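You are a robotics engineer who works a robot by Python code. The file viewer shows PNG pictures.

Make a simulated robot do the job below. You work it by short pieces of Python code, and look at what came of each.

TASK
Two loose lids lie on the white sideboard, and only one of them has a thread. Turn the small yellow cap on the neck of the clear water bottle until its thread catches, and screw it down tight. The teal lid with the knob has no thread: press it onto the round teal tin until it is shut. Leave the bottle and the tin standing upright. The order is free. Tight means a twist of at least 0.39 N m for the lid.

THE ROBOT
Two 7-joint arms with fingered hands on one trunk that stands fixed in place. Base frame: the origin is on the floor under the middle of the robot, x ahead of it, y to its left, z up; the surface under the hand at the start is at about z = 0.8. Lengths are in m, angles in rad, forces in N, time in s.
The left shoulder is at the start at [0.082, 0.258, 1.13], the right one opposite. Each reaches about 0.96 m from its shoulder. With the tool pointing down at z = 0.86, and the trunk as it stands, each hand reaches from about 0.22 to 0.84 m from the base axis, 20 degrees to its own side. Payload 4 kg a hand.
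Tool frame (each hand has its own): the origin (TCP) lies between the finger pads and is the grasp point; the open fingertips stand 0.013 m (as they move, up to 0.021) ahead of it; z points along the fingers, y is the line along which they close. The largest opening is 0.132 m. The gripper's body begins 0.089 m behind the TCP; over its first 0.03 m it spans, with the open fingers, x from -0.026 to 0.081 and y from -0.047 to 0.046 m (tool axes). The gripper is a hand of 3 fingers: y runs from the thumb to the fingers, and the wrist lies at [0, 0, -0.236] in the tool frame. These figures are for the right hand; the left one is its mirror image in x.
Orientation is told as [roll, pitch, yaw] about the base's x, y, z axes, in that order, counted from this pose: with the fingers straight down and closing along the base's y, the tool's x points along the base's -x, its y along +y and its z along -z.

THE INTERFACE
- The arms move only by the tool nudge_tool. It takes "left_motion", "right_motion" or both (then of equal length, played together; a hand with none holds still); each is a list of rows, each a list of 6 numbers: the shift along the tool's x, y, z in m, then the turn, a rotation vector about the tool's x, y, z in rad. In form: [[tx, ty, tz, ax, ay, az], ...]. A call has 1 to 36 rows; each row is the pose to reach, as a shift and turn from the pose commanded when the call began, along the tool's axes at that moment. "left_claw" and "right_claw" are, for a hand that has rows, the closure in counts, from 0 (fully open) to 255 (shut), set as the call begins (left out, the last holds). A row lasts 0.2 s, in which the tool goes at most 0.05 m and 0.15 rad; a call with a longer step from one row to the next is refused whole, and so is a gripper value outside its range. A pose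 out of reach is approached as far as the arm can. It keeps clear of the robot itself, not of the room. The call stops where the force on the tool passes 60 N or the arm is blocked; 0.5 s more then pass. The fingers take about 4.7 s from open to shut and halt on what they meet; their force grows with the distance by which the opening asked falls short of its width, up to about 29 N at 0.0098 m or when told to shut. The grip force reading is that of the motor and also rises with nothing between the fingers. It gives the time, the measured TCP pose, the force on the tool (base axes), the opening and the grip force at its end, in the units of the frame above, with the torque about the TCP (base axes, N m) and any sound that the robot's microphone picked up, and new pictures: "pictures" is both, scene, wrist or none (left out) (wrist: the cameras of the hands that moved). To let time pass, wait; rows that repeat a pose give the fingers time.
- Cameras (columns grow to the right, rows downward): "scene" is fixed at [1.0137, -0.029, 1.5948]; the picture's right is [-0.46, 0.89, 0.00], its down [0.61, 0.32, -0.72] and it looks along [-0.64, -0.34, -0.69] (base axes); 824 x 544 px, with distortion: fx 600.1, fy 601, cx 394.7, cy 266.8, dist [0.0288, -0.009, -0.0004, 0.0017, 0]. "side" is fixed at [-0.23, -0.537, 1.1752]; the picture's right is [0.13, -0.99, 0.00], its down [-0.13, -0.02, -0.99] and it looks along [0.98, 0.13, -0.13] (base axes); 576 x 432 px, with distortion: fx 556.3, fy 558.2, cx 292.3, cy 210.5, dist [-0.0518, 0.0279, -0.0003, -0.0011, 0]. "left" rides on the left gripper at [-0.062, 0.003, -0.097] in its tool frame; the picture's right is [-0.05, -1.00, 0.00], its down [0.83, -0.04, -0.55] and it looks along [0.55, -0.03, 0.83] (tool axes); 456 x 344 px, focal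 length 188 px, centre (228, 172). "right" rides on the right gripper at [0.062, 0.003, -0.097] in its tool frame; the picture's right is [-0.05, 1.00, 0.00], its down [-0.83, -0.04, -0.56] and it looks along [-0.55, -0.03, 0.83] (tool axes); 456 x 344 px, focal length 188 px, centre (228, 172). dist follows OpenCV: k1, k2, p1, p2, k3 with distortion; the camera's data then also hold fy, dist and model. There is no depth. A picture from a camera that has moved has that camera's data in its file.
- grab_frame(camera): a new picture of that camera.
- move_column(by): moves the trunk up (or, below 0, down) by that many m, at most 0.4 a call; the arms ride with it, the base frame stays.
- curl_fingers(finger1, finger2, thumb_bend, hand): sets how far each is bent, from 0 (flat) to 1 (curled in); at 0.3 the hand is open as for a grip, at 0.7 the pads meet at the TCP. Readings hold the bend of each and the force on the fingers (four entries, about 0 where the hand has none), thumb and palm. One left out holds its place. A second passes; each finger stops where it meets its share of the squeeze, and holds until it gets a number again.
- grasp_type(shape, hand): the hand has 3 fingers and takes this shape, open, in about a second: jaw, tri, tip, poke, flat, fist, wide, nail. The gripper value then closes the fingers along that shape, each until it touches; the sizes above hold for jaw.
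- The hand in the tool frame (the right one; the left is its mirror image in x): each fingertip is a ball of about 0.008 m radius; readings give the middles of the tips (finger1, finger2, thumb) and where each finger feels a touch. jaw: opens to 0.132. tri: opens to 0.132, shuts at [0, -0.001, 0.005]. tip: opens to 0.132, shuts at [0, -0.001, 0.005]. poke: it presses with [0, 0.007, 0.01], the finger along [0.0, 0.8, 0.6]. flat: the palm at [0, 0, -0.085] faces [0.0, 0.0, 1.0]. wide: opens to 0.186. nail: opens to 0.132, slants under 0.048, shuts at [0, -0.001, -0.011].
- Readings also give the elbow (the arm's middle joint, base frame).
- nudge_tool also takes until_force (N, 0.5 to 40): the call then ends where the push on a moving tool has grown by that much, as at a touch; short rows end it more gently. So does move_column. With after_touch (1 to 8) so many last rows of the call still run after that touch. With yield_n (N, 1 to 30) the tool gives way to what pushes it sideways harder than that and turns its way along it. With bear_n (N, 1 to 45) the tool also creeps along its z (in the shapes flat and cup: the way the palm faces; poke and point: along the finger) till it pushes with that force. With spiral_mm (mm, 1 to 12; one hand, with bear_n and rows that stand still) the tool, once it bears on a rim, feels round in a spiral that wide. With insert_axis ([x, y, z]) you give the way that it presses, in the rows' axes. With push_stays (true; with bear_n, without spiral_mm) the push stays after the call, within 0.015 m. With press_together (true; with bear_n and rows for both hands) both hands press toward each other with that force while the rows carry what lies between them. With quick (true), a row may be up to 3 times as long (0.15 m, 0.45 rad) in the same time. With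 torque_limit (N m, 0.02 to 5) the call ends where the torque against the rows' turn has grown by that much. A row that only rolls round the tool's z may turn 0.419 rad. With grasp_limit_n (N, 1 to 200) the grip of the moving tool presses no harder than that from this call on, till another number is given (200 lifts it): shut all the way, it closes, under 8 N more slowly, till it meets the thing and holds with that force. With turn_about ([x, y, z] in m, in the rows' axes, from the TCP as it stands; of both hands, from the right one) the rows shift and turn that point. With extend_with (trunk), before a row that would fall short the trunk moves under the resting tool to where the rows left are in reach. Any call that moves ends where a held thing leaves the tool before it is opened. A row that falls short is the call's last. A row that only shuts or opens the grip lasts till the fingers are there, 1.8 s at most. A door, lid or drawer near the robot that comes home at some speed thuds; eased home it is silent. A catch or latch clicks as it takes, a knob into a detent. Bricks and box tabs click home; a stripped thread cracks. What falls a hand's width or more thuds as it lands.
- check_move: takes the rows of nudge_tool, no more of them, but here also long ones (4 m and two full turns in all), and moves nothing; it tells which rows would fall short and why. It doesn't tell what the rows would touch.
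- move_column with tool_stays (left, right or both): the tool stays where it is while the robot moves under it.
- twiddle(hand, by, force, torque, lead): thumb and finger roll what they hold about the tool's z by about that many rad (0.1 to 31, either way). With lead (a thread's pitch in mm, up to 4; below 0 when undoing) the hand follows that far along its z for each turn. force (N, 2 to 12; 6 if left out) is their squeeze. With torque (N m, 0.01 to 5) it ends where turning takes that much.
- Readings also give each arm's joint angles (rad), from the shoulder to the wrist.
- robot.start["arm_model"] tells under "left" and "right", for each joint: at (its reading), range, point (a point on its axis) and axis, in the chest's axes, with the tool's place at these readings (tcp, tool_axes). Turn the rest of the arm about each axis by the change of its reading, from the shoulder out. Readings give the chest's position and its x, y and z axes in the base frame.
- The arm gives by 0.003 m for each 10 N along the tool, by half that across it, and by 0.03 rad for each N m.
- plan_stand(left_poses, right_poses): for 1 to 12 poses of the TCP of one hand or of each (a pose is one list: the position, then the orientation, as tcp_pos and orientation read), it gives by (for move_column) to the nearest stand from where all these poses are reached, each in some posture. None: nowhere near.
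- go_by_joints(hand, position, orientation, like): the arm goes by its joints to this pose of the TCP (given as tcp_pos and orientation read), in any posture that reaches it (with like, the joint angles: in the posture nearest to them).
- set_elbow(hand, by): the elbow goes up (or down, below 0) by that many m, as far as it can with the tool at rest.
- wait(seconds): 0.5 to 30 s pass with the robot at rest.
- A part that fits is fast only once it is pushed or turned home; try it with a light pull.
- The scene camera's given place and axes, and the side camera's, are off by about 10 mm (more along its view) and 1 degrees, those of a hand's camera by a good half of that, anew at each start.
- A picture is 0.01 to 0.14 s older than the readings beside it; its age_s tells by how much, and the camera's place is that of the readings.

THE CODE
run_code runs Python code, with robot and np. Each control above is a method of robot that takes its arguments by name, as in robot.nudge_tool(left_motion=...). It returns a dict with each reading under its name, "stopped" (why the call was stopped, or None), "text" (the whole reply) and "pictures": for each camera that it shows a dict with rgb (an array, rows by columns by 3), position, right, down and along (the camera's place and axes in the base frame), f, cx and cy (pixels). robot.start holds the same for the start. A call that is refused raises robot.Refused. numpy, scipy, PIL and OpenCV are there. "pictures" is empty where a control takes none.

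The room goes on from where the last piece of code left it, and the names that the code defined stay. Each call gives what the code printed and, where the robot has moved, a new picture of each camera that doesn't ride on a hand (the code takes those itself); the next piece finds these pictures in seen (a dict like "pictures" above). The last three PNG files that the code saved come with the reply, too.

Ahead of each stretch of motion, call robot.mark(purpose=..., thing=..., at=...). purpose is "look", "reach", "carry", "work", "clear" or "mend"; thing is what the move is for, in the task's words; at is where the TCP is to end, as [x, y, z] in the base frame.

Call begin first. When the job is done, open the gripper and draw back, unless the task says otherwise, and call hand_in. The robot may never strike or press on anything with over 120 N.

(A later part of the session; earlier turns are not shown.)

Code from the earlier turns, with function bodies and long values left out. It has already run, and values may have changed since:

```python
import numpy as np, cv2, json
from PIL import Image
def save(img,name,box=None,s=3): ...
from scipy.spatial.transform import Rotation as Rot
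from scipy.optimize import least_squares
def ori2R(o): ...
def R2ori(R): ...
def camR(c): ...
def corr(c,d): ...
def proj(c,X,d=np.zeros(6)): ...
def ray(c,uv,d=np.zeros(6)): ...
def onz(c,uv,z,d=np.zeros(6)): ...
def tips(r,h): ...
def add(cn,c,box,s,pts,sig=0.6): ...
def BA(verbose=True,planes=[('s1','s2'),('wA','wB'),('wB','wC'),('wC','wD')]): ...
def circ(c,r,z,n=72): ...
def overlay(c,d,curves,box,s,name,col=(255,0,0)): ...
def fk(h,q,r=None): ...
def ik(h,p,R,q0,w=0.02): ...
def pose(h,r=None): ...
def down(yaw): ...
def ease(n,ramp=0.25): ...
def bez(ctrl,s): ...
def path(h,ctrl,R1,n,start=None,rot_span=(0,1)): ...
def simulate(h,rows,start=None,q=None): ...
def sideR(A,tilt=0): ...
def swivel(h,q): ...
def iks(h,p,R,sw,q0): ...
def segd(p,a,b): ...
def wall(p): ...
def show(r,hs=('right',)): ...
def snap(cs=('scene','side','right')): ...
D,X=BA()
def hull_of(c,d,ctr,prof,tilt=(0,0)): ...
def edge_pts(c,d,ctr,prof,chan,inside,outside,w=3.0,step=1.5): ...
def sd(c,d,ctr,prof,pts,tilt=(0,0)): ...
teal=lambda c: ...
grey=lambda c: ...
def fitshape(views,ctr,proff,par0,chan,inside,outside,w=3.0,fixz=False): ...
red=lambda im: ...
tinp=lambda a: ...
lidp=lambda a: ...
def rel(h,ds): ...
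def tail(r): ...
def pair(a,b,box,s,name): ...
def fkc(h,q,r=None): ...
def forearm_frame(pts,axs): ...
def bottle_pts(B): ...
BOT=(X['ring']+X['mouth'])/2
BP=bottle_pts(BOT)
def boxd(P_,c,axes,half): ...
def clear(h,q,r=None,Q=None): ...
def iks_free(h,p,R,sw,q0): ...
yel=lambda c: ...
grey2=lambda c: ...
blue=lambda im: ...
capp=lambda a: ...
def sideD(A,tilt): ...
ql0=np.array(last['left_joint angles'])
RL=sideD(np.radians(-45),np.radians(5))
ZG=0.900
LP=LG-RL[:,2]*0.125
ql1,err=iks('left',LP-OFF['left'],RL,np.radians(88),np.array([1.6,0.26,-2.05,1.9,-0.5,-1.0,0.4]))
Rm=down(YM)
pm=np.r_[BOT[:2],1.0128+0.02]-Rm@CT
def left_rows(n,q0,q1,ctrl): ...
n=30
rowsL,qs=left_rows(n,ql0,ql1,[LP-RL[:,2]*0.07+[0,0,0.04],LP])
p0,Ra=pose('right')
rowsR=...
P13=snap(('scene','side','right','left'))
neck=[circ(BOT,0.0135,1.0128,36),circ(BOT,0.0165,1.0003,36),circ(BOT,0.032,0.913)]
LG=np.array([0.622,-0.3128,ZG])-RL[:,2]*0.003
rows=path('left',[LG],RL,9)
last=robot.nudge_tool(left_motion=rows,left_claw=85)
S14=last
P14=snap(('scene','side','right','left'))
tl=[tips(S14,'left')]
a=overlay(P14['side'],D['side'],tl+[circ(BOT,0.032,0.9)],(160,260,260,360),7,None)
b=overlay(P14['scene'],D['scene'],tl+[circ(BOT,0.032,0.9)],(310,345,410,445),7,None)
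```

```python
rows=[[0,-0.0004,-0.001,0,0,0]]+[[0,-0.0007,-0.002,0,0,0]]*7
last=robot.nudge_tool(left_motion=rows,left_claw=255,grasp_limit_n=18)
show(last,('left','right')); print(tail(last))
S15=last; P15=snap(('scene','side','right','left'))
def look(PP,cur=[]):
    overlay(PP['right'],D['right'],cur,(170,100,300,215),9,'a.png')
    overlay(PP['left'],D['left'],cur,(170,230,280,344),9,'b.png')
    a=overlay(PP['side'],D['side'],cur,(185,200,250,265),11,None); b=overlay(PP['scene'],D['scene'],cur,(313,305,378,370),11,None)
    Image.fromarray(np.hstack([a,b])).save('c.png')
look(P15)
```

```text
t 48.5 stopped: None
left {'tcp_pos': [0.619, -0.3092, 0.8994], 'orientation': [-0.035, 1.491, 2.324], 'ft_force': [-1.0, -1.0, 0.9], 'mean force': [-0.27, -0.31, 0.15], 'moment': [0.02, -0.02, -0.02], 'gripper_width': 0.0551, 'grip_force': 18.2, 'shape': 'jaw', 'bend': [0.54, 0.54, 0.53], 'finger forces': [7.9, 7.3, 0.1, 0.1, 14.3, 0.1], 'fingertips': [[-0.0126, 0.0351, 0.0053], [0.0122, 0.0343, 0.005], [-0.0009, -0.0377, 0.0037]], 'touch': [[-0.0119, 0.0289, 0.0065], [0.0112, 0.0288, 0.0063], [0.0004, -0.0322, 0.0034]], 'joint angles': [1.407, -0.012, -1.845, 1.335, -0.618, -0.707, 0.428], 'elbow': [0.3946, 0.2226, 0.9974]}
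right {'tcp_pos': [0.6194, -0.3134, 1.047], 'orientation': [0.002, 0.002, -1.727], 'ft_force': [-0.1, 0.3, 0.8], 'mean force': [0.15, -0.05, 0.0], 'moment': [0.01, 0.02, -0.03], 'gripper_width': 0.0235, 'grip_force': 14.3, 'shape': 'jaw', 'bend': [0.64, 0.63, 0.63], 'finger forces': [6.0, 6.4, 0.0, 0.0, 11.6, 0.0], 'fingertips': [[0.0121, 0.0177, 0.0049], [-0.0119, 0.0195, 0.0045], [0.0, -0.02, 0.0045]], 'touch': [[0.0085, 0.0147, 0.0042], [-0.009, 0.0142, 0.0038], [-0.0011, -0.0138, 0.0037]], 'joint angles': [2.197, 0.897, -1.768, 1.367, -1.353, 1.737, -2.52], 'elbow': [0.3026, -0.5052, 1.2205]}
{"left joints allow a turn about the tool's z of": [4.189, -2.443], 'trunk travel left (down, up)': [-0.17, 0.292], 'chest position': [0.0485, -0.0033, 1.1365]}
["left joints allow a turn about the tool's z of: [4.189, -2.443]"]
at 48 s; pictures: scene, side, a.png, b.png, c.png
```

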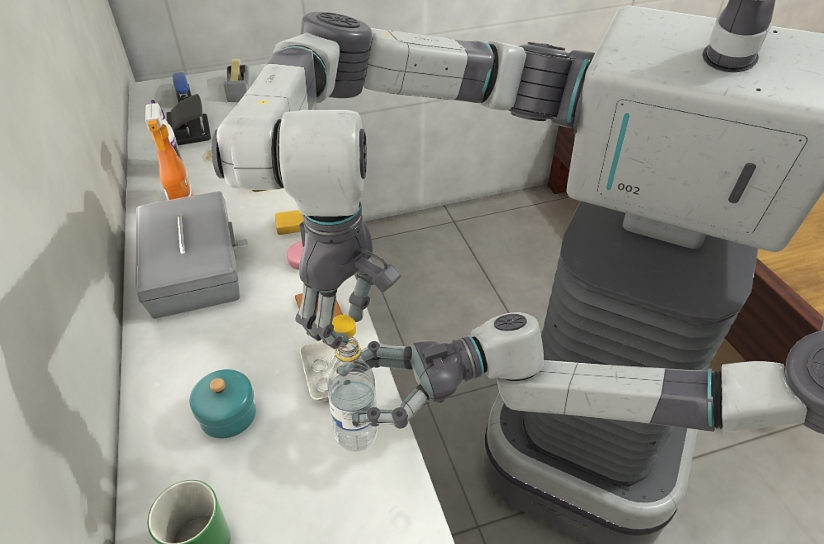

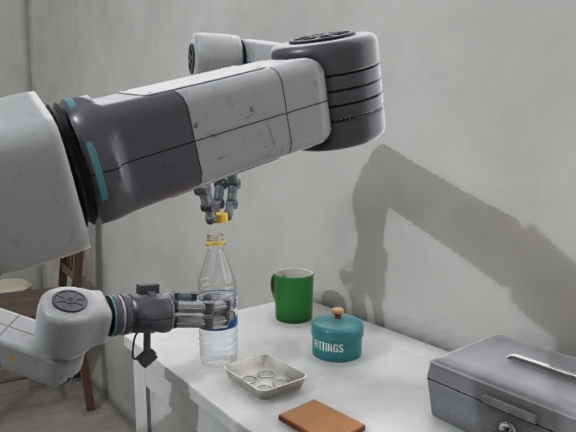

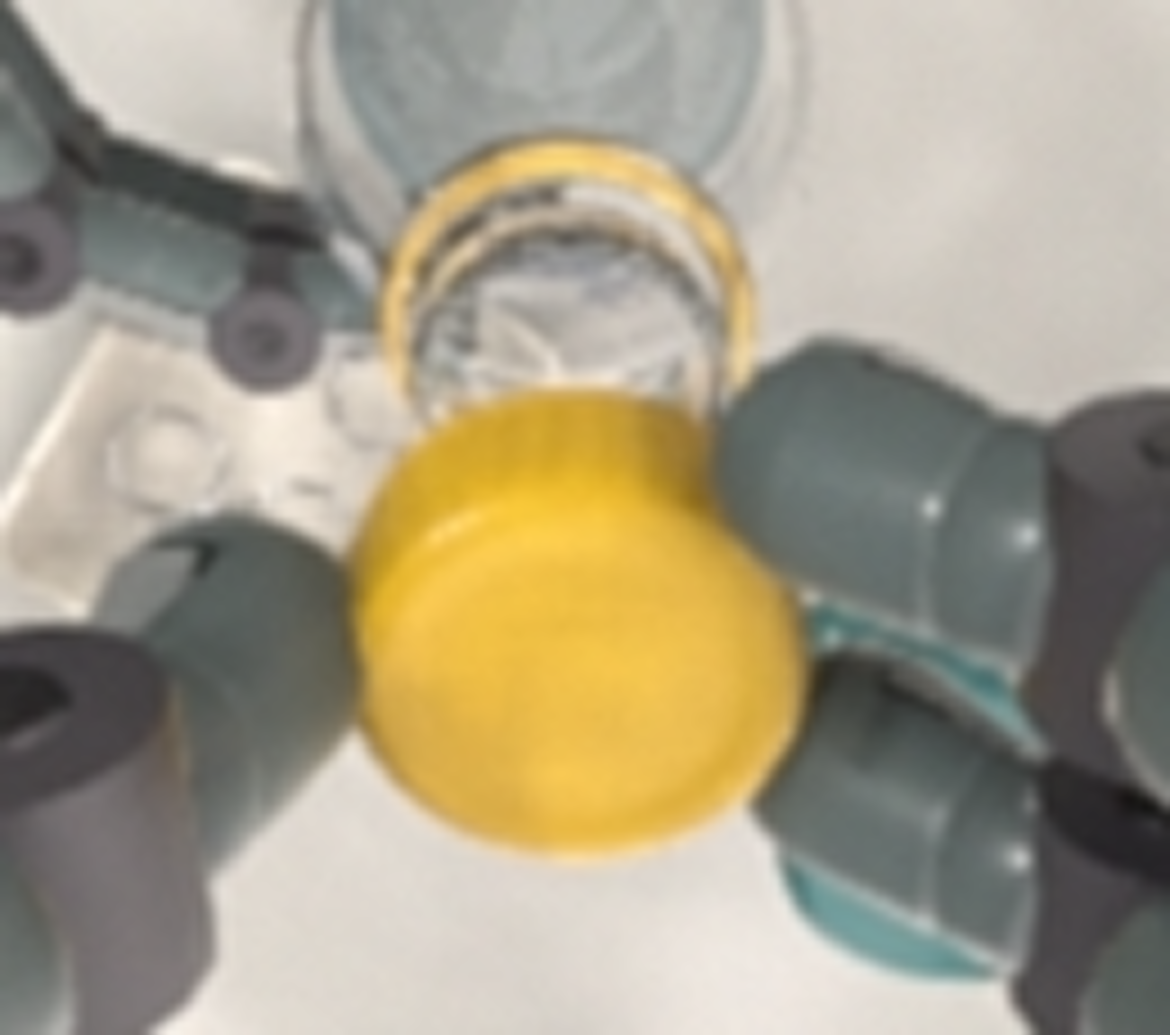

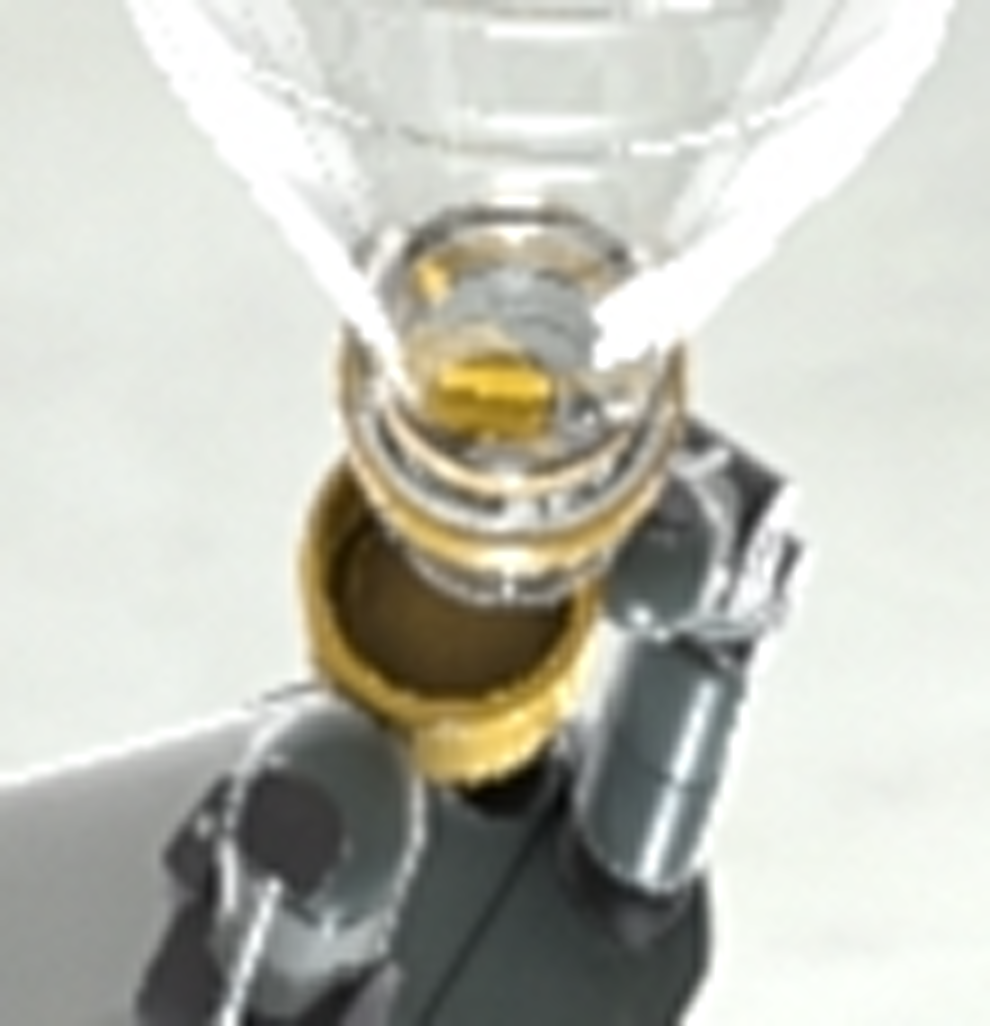

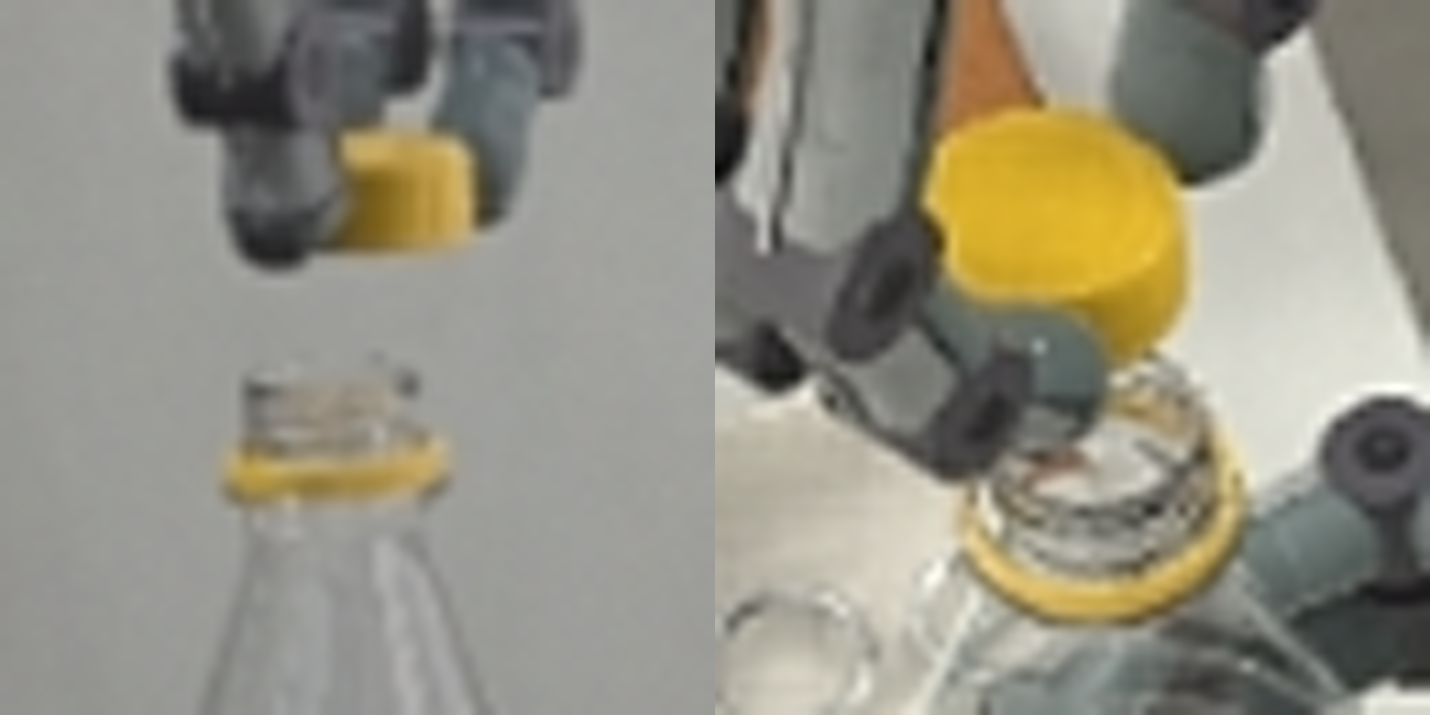

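```python
p0,Ra=pose('right')
tg=p0+[0.0013,0.0057,-0.0165]
robot.mark(purpose='carry',thing='small yellow cap',at=(tg-[0,0,0.008]).tolist())
rows=path('right',[p0+[0.0013,0.0057,-0.006],tg],None,4)
last=robot.nudge_tool(right_motion=rows)
show(last,('left','right')); print(tail(last))
S16=last; P16=snap(('scene','side','right','left'))
look(P16)
```

```text
max step 0.006 0.0
t 49.6 stopped: None
left {'tcp_pos': [0.619, -0.3092, 0.8994], 'orientation': [-0.031, 1.49, 2.33], 'ft_force': [-1.1, -0.4, 0.7], 'moment': [-0.01, 0.0, 0.0], 'gripper_width': 0.0545, 'grip_force': 17.7, 'shape': 'jaw', 'bend': [0.54, 0.54, 0.53], 'finger forces': [8.5, 8.6, 0.0, 0.1, 16.2, 0.0], 'fingertips': [[-0.0123, 0.0347, 0.0051], [0.0122, 0.0343, 0.005], [-0.0009, -0.0377, 0.0037]], 'touch': [[-0.0122, 0.029, 0.0058], [0.0113, 0.0283, 0.0063], [0.0005, -0.0316, 0.0033]], 'joint angles': [1.407, -0.012, -1.845, 1.335, -0.616, -0.707, 0.428], 'elbow': [0.3946, 0.2226, 0.9974]}
right {'tcp_pos': [0.6215, -0.3058, 1.0309], 'orientation': [0.002, 0.002, -1.727], 'ft_force': [-0.2, 0.3, -0.2], 'moment': [0.04, -0.03, 0.04], 'gripper_width': 0.0235, 'grip_force': 14.1, 'shape': 'jaw', 'bend': [0.64, 0.63, 0.63], 'finger forces': [5.9, 6.4, 0.0, 0.0, 11.7, 0.0], 'fingertips': [[0.0121, 0.0177, 0.0049], [-0.0119, 0.0195, 0.0045], [0.0, -0.02, 0.0045]], 'touch': [[0.0073, 0.0138, 0.004], [-0.0089, 0.0153, 0.0039], [-0.0008, -0.014, 0.0041]], 'joint angles': [2.171, 0.895, -1.77, 1.386, -1.361, 1.707, -2.505], 'elbow': [0.3041, -0.5044, 1.2137]}
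{"right joints allow a turn about the tool's z of": [5.585, -0.349], 'trunk travel left (down, up)': [-0.17, 0.292], 'chest position': [0.0486, -0.0032, 1.1365]}
["right joints allow a turn about the tool's z of: [5.585, -0.349]"]
at 50 s; pictures: scene, side, a.png, b.png, c.png
```

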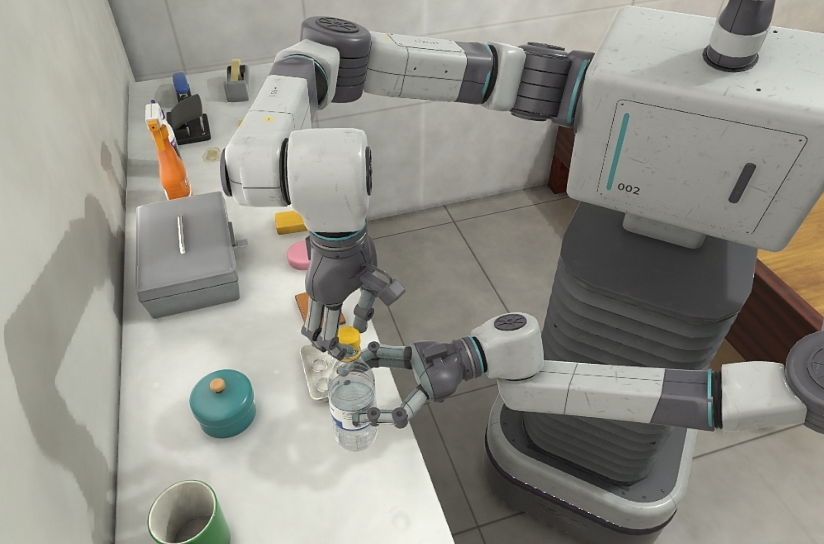

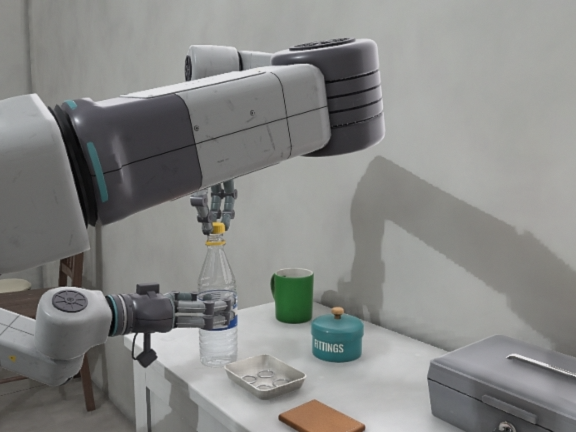

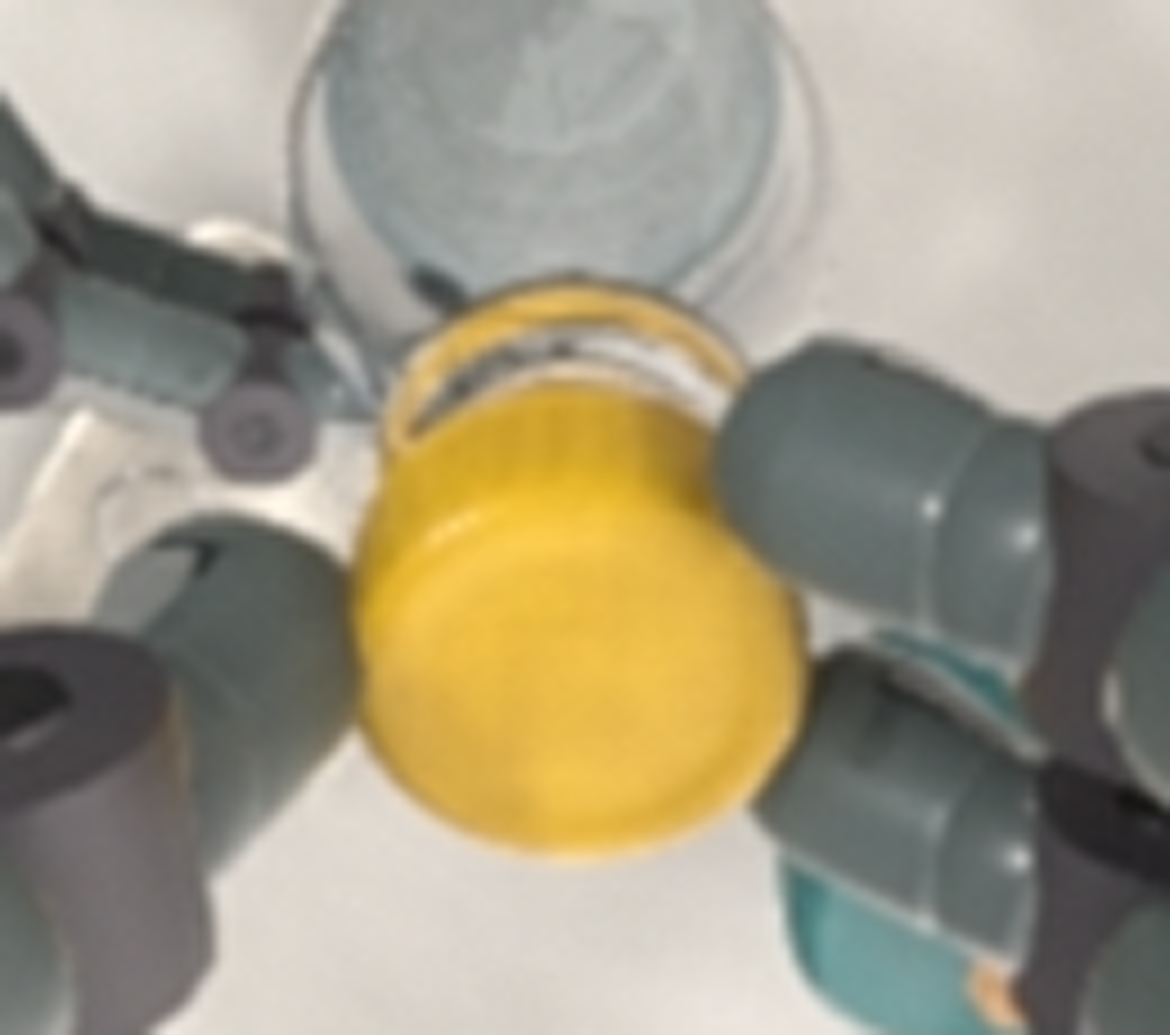

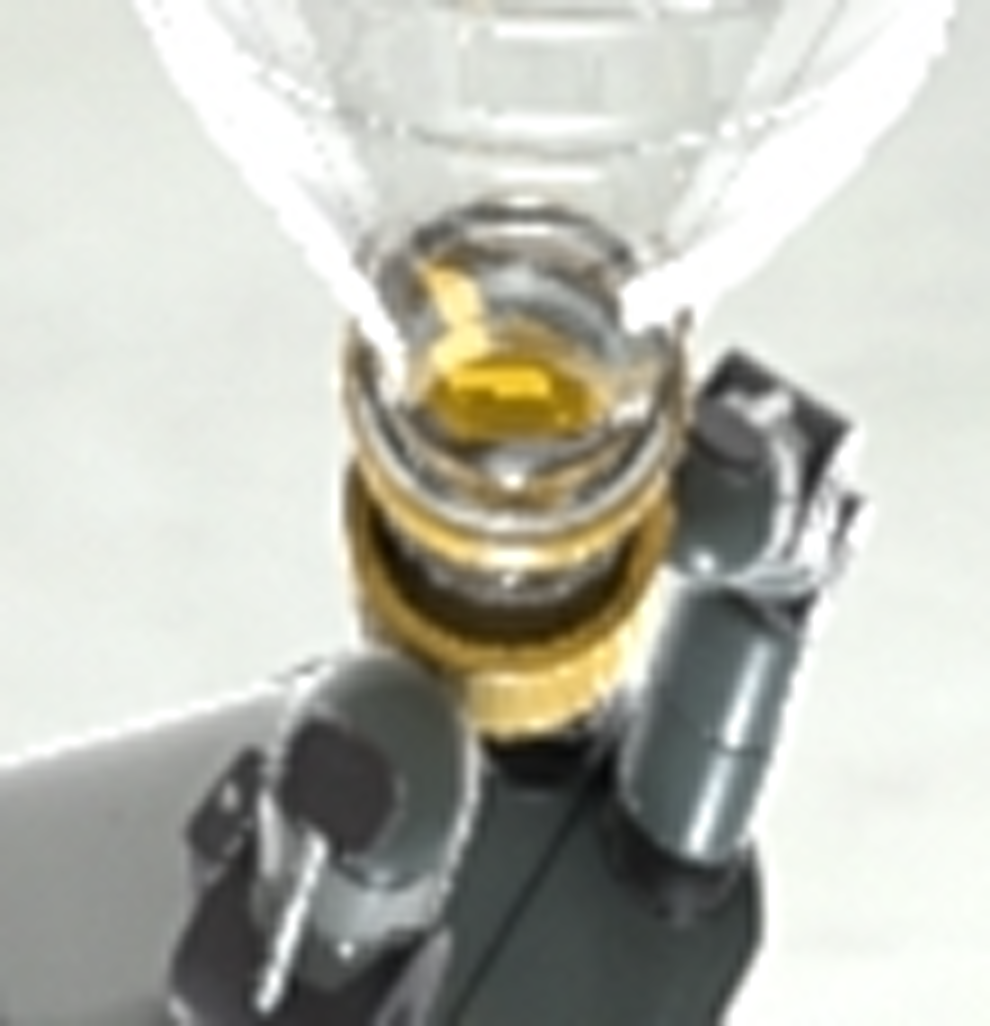

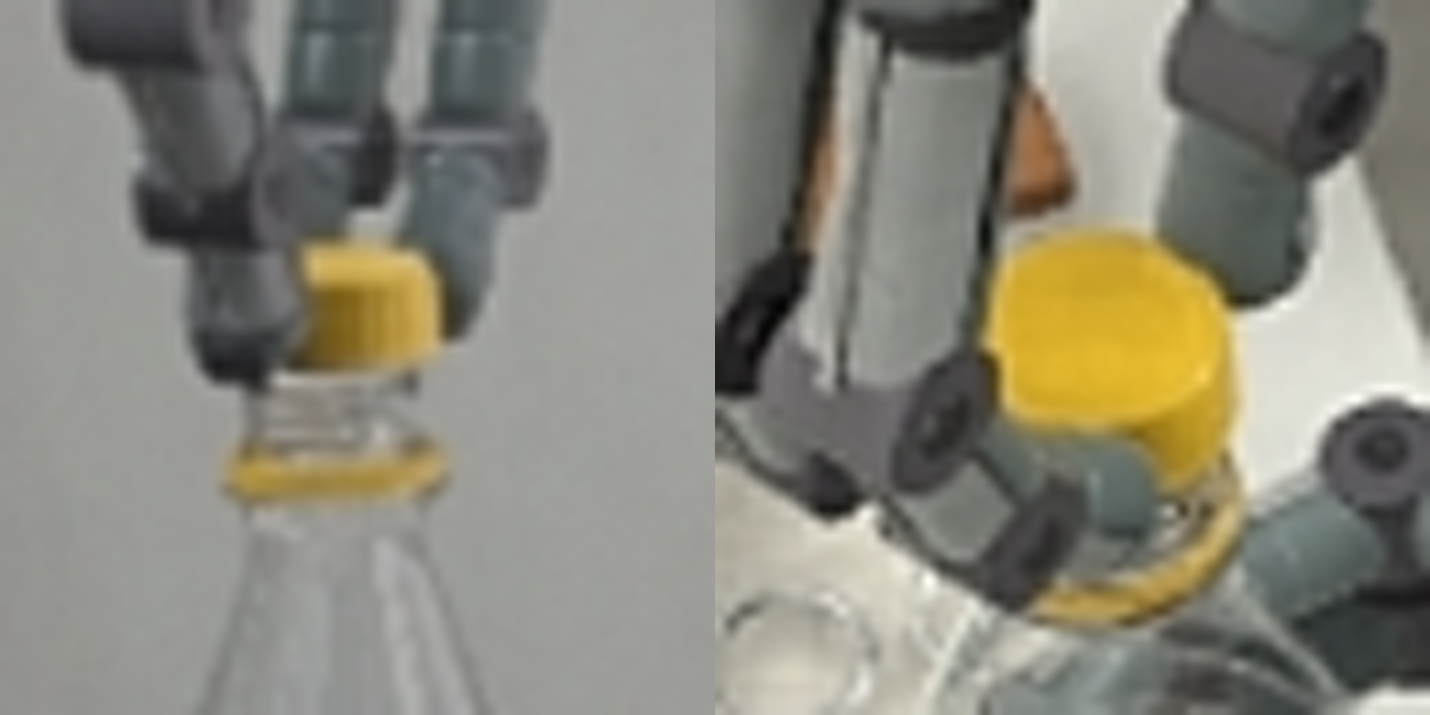

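```python
def shift(a,b,box):
    g=lambda c:cv2.GaussianBlur(cv2.cvtColor(np.ascontiguousarray(c['rgb'][box[1]:box[3],box[0]:box[2]]),cv2.COLOR_RGB2GRAY).astype(np.float32),(0,0),0.8)
    W=np.eye(2,3,dtype=np.float32)
    cc,W=cv2.findTransformECC(g(a),g(b),W,cv2.MOTION_TRANSLATION,(3,100,1e-5),None,1); return W[:,2].round(2),round(cc,2)
print('side neck',shift(P14['side'],P15['side'],(198,230,236,275)),'base',shift(P14['side'],P15['side'],(195,338,243,358)))
print('scene base',shift(P14['scene'],P15['scene'],(330,436,380,456)))
pair(P14['side'],P15['side'],(185,225,255,375),7,'a.png')
pair(P14['left'],P15['left'],(120,0,350,344),3,'b.png')
```

```text
Traceback (most recent call last):
  File "code33", line 6, in <module>
    print('side neck',shift(P14['side'],P15['side'],(198,230,236,275)),'base',shift(P14['side'],P15['side'],(195,338,243,358)))
                                                                              ~~~~~^^^^^^^^^^^^^^^^^^^^^^^^^^^^^^^^^^^^^^^^^^^
  File "code33", line 5, in shift
    cc,W=cv2.findTransformECC(g(a),g(b),W,cv2.MOTION_TRANSLATION,(3,100,1e-5),None,1); return W[:,2].round(2),round(cc,2)
         ~~~~~~~~~~~~~~~~~~~~^^^^^^^^^^^^^^^^^^^^^^^^^^^^^^^^^^^^^^^^^^^^^^^^^^^^^^^^
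cv2.error: OpenCV(4.12.0) /io/opencv/modules/video/src/ecc.cpp:589: error: (-7:Iterations do not converge) The algorithm stopped before its convergence. The correlation is going to be minimized. Images may be uncorrelated or non-overlapped in function 'findTransformECC'
at 50 s; pictures: none, as the robot has not moved
```

```python
last=robot.nudge_tool(right_motion=[[0,0,0.0015*k,0,0,0] for k in range(1,12)],until_force=3.5)
show(last,('left','right')); print(tail(last))
S17=last; P17=snap(('scene','side','right','left'))
look(P17)
```

```text
t 52.1 stopped: stopped in row 10 (right hand): the force on the tool changed by as much as was asked; the commanded pose now lies on the row's line, as far along as the tool got
left {'tcp_pos': [0.6191, -0.3089, 0.8993], 'orientation': [-0.051, 1.491, 2.309], 'ft_force': [0.0, -0.5, 0.5], 'moment': [0.0, 0.0, 0.02], 'gripper_width': 0.0544, 'grip_force': 17.9, 'shape': 'jaw', 'bend': [0.54, 0.54, 0.53], 'finger forces': [8.4, 8.5, 0.1, 0.0, 16.8, 0.1], 'fingertips': [[-0.0123, 0.0347, 0.0051], [0.0122, 0.0343, 0.005], [-0.0009, -0.0377, 0.0037]], 'touch': [[-0.0126, 0.0283, 0.006], [0.011, 0.0279, 0.0062], [-0.0003, -0.0316, 0.0029]], 'joint angles': [1.407, -0.012, -1.847, 1.335, -0.616, -0.707, 0.426], 'elbow': [0.3946, 0.2226, 0.9974]}
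right {'tcp_pos': [0.6209, -0.3053, 1.0197], 'orientation': [0.002, 0.002, -1.727], 'ft_force': [-0.6, 0.0, 2.1], 'moment': [-0.03, 0.0, 0.01], 'gripper_width': 0.0235, 'grip_force': 14.0, 'shape': 'jaw', 'bend': [0.64, 0.63, 0.63], 'finger forces': [6.3, 6.9, 0.0, 0.1, 12.1, 0.0], 'fingertips': [[0.0121, 0.0177, 0.0049], [-0.0119, 0.0195, 0.0045], [0.0, -0.02, 0.0045]], 'touch': [[0.0081, 0.0139, 0.0037], [-0.0092, 0.0146, 0.0038], [-0.0011, -0.0143, 0.003]], 'joint angles': [2.154, 0.901, -1.77, 1.393, -1.37, 1.691, -2.501], 'elbow': [0.3047, -0.5049, 1.2076]}
{"right joints allow a turn about the tool's z of": [5.585, -0.349], 'trunk travel left (down, up)': [-0.17, 0.292], 'chest position': [0.0484, -0.0031, 1.1365], 'stopped in row 10 (right hand)': "the force on the tool changed by as much as was asked; the commanded pose now lies on the row's line, as far along as the tool got"}
["right joints allow a turn about the tool's z of: [5.585, -0.349]", "stopped in row 10 (right hand): the force on the tool changed by as much as was asked; the commanded pose now lies on the row's line, as far along as the tool got"]
at 52 s; pictures: scene, side, a.png, b.png, c.png
```

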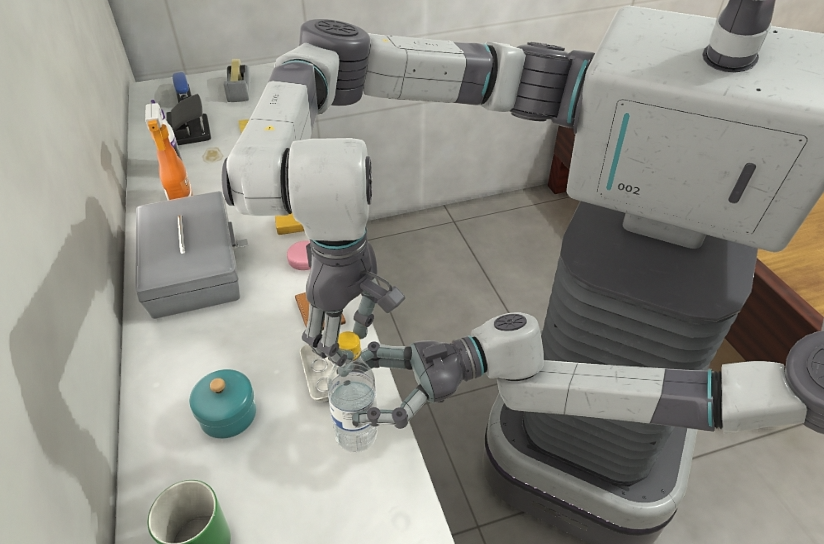

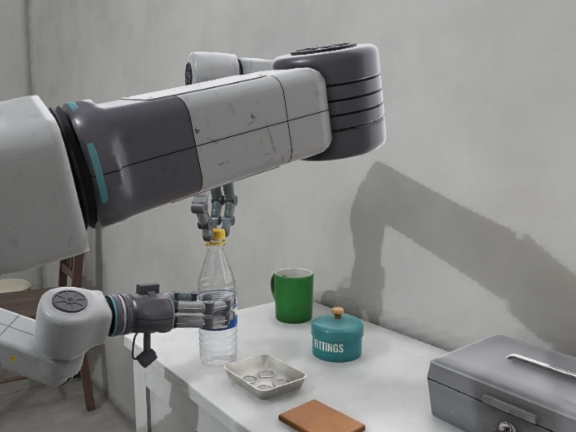

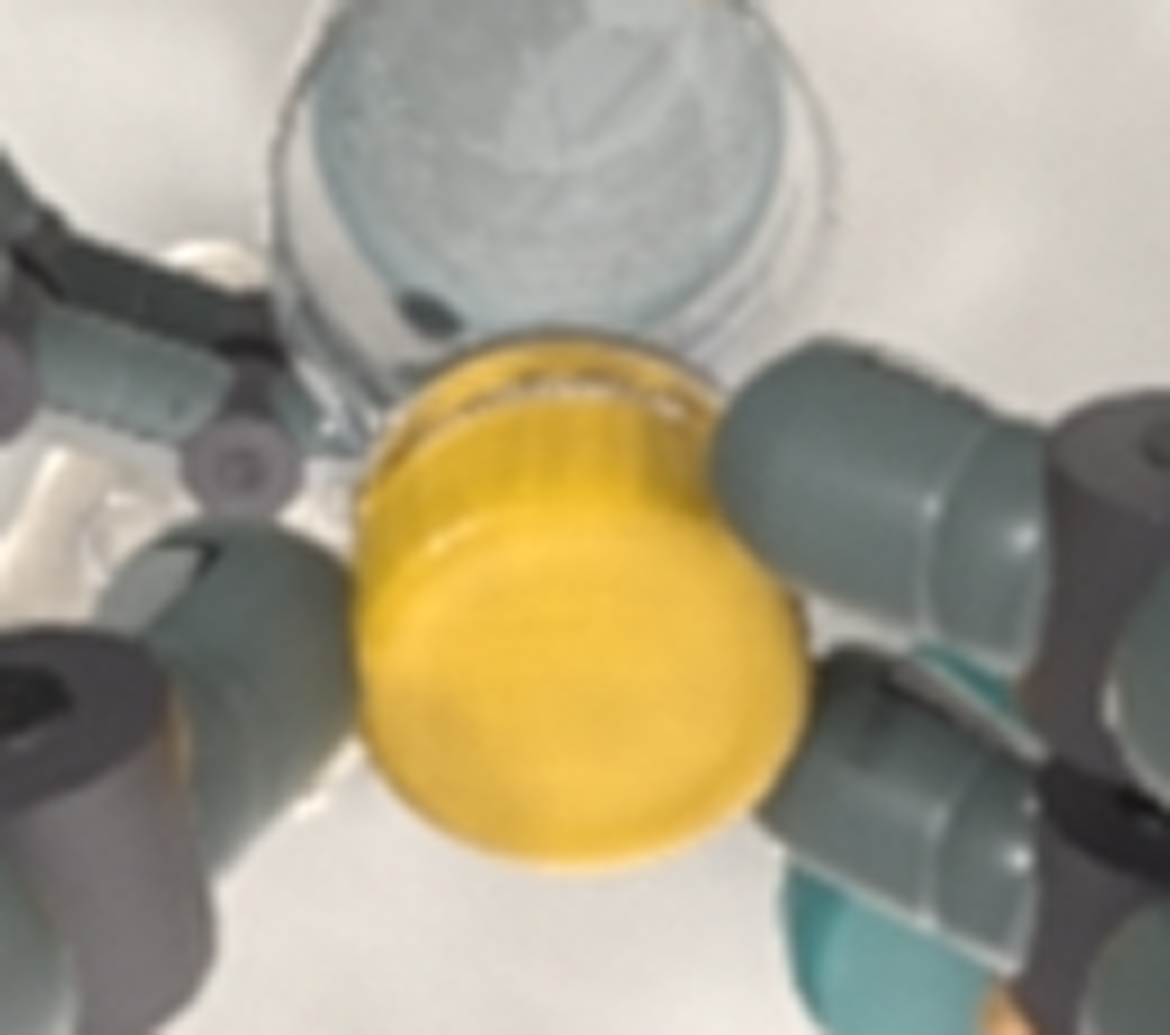

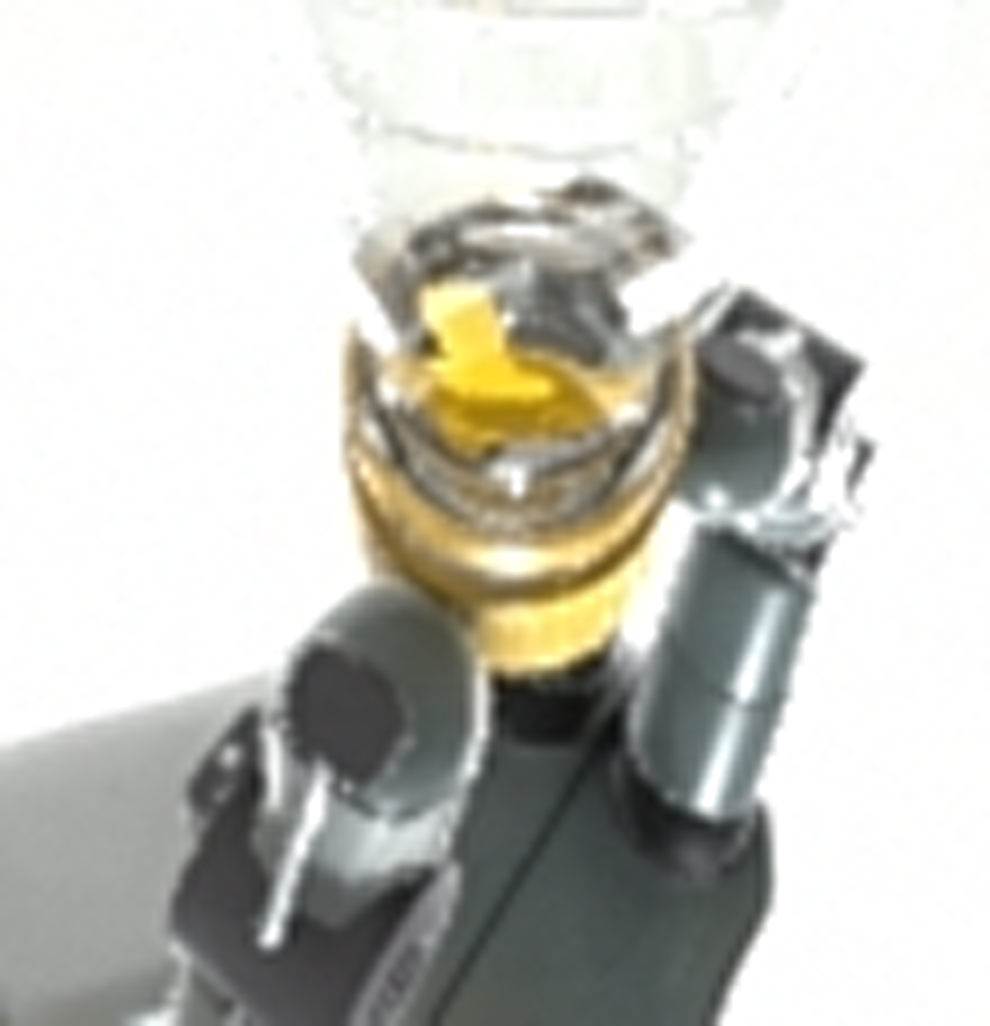

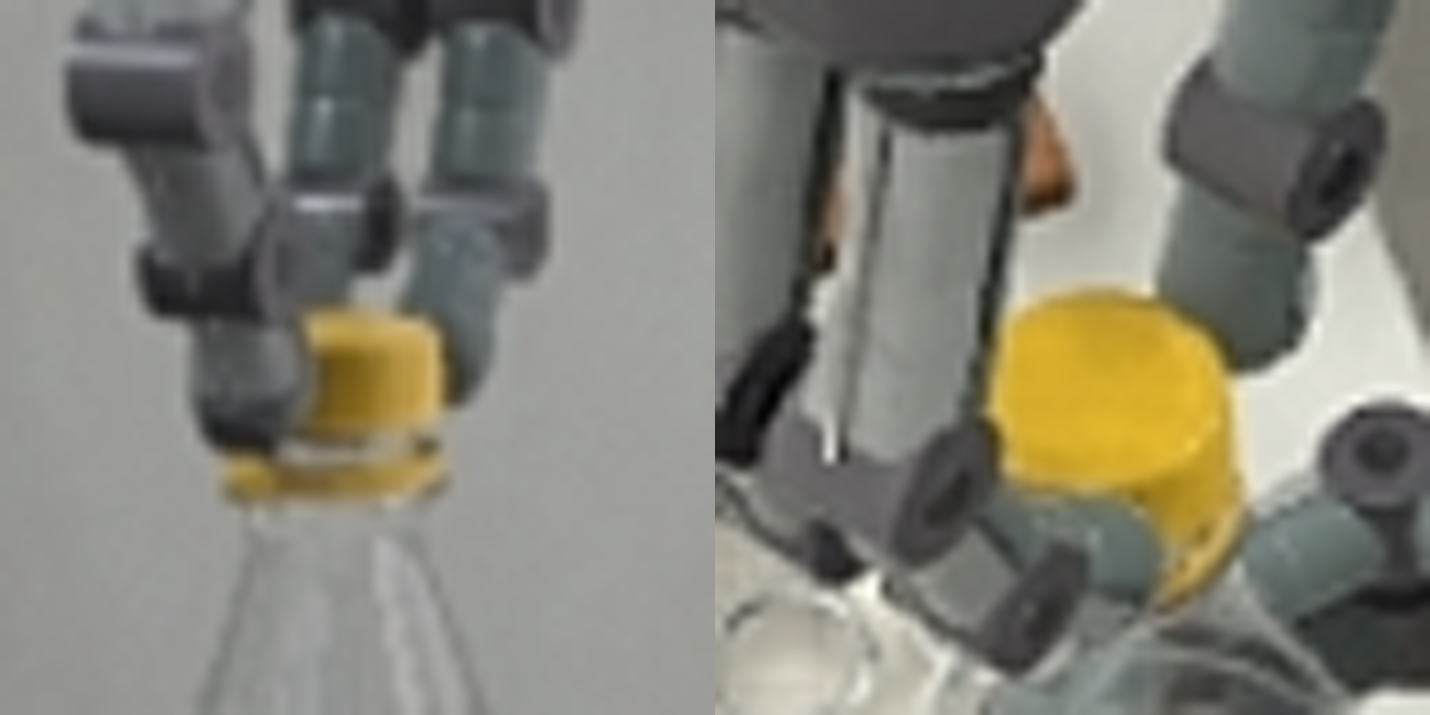

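```python
p0,Ra=pose('right')
robot.mark(purpose='work',thing='small yellow cap',at=(p0-[0,0,0.003]).tolist())
CT=[-0.0014,0.0017,0.0]
ang=5.35*ease(21,0.15)
print(np.diff(ang).max())
try:
    last=robot.nudge_tool(right_motion=[[0,0,0,0,0,float(a)] for a in ang],turn_about=CT,bear_n=4,torque_limit=0.22)
    show(last,('left','right')); print(tail(last))
    S18=last; P18=snap(('scene','side','right','left'))
    look(P18)
except robot.Refused as e: print('refused',e)
```

```text
0.29960000000000075
t 56.9 stopped: stopped in row 20 (right hand): the torque grew by the amount asked; the commanded pose is now the measured one
left {'tcp_pos': [0.6197, -0.3097, 0.9], 'orientation': [0.019, 1.489, 2.368], 'ft_force': [2.2, -1.2, -0.2], 'moment': [-0.01, 0.11, -0.17], 'gripper_width': 0.0544, 'grip_force': 18.2, 'shape': 'jaw', 'bend': [0.55, 0.55, 0.52], 'finger forces': [8.3, 8.1, 0.0, 0.1, 17.8, 0.0], 'fingertips': [[-0.0119, 0.0335, 0.0053], [0.0127, 0.0324, 0.0058], [0.0004, -0.0392, 0.0033]], 'touch': [[-0.012, 0.0279, 0.0058], [0.0111, 0.0279, 0.0061], [-0.0001, -0.0331, 0.0016]], 'joint angles': [1.41, -0.009, -1.843, 1.332, -0.623, -0.686, 0.436], 'elbow': [0.3956, 0.2237, 0.9946]}
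right {'tcp_pos': [0.6196, -0.3079, 1.0155], 'orientation': [0.003, 0.001, -0.507], 'ft_force': [-1.8, 0.6, 0.8], 'moment': [0.07, -0.02, 0.13], 'gripper_width': 0.0231, 'grip_force': 14.1, 'shape': 'jaw', 'bend': [0.68, 0.61, 0.63], 'finger forces': [1.7, 10.3, 0.0, 0.0, 10.5, 0.0], 'fingertips': [[0.0127, 0.0115, 0.0043], [-0.0125, 0.0227, 0.0053], [0.0002, -0.0179, 0.0035]], 'touch': [[0.0059, 0.0094, 0.0031], [-0.0099, 0.0173, 0.0037], [-0.0026, -0.012, 0.003]], 'joint angles': [2.149, 0.911, -1.77, 1.401, -1.372, 1.686, 2.559], 'elbow': [0.3023, -0.5079, 1.2051]}
{"right joints allow a turn about the tool's z of": [0.349, -5.411], 'trunk travel left (down, up)': [-0.17, 0.292], 'chest position': [0.0488, -0.0032, 1.1365], 'stopped in row 20 (right hand)': 'the torque grew by the amount asked; the commanded pose is now the measured one'}
["right joints allow a turn about the tool's z of: [0.349, -5.411]", 'stopped in row 20 (right hand): the torque grew by the amount asked; the commanded pose is now the measured one']
at 57 s; pictures: scene, side, a.png, b.png, c.png
```

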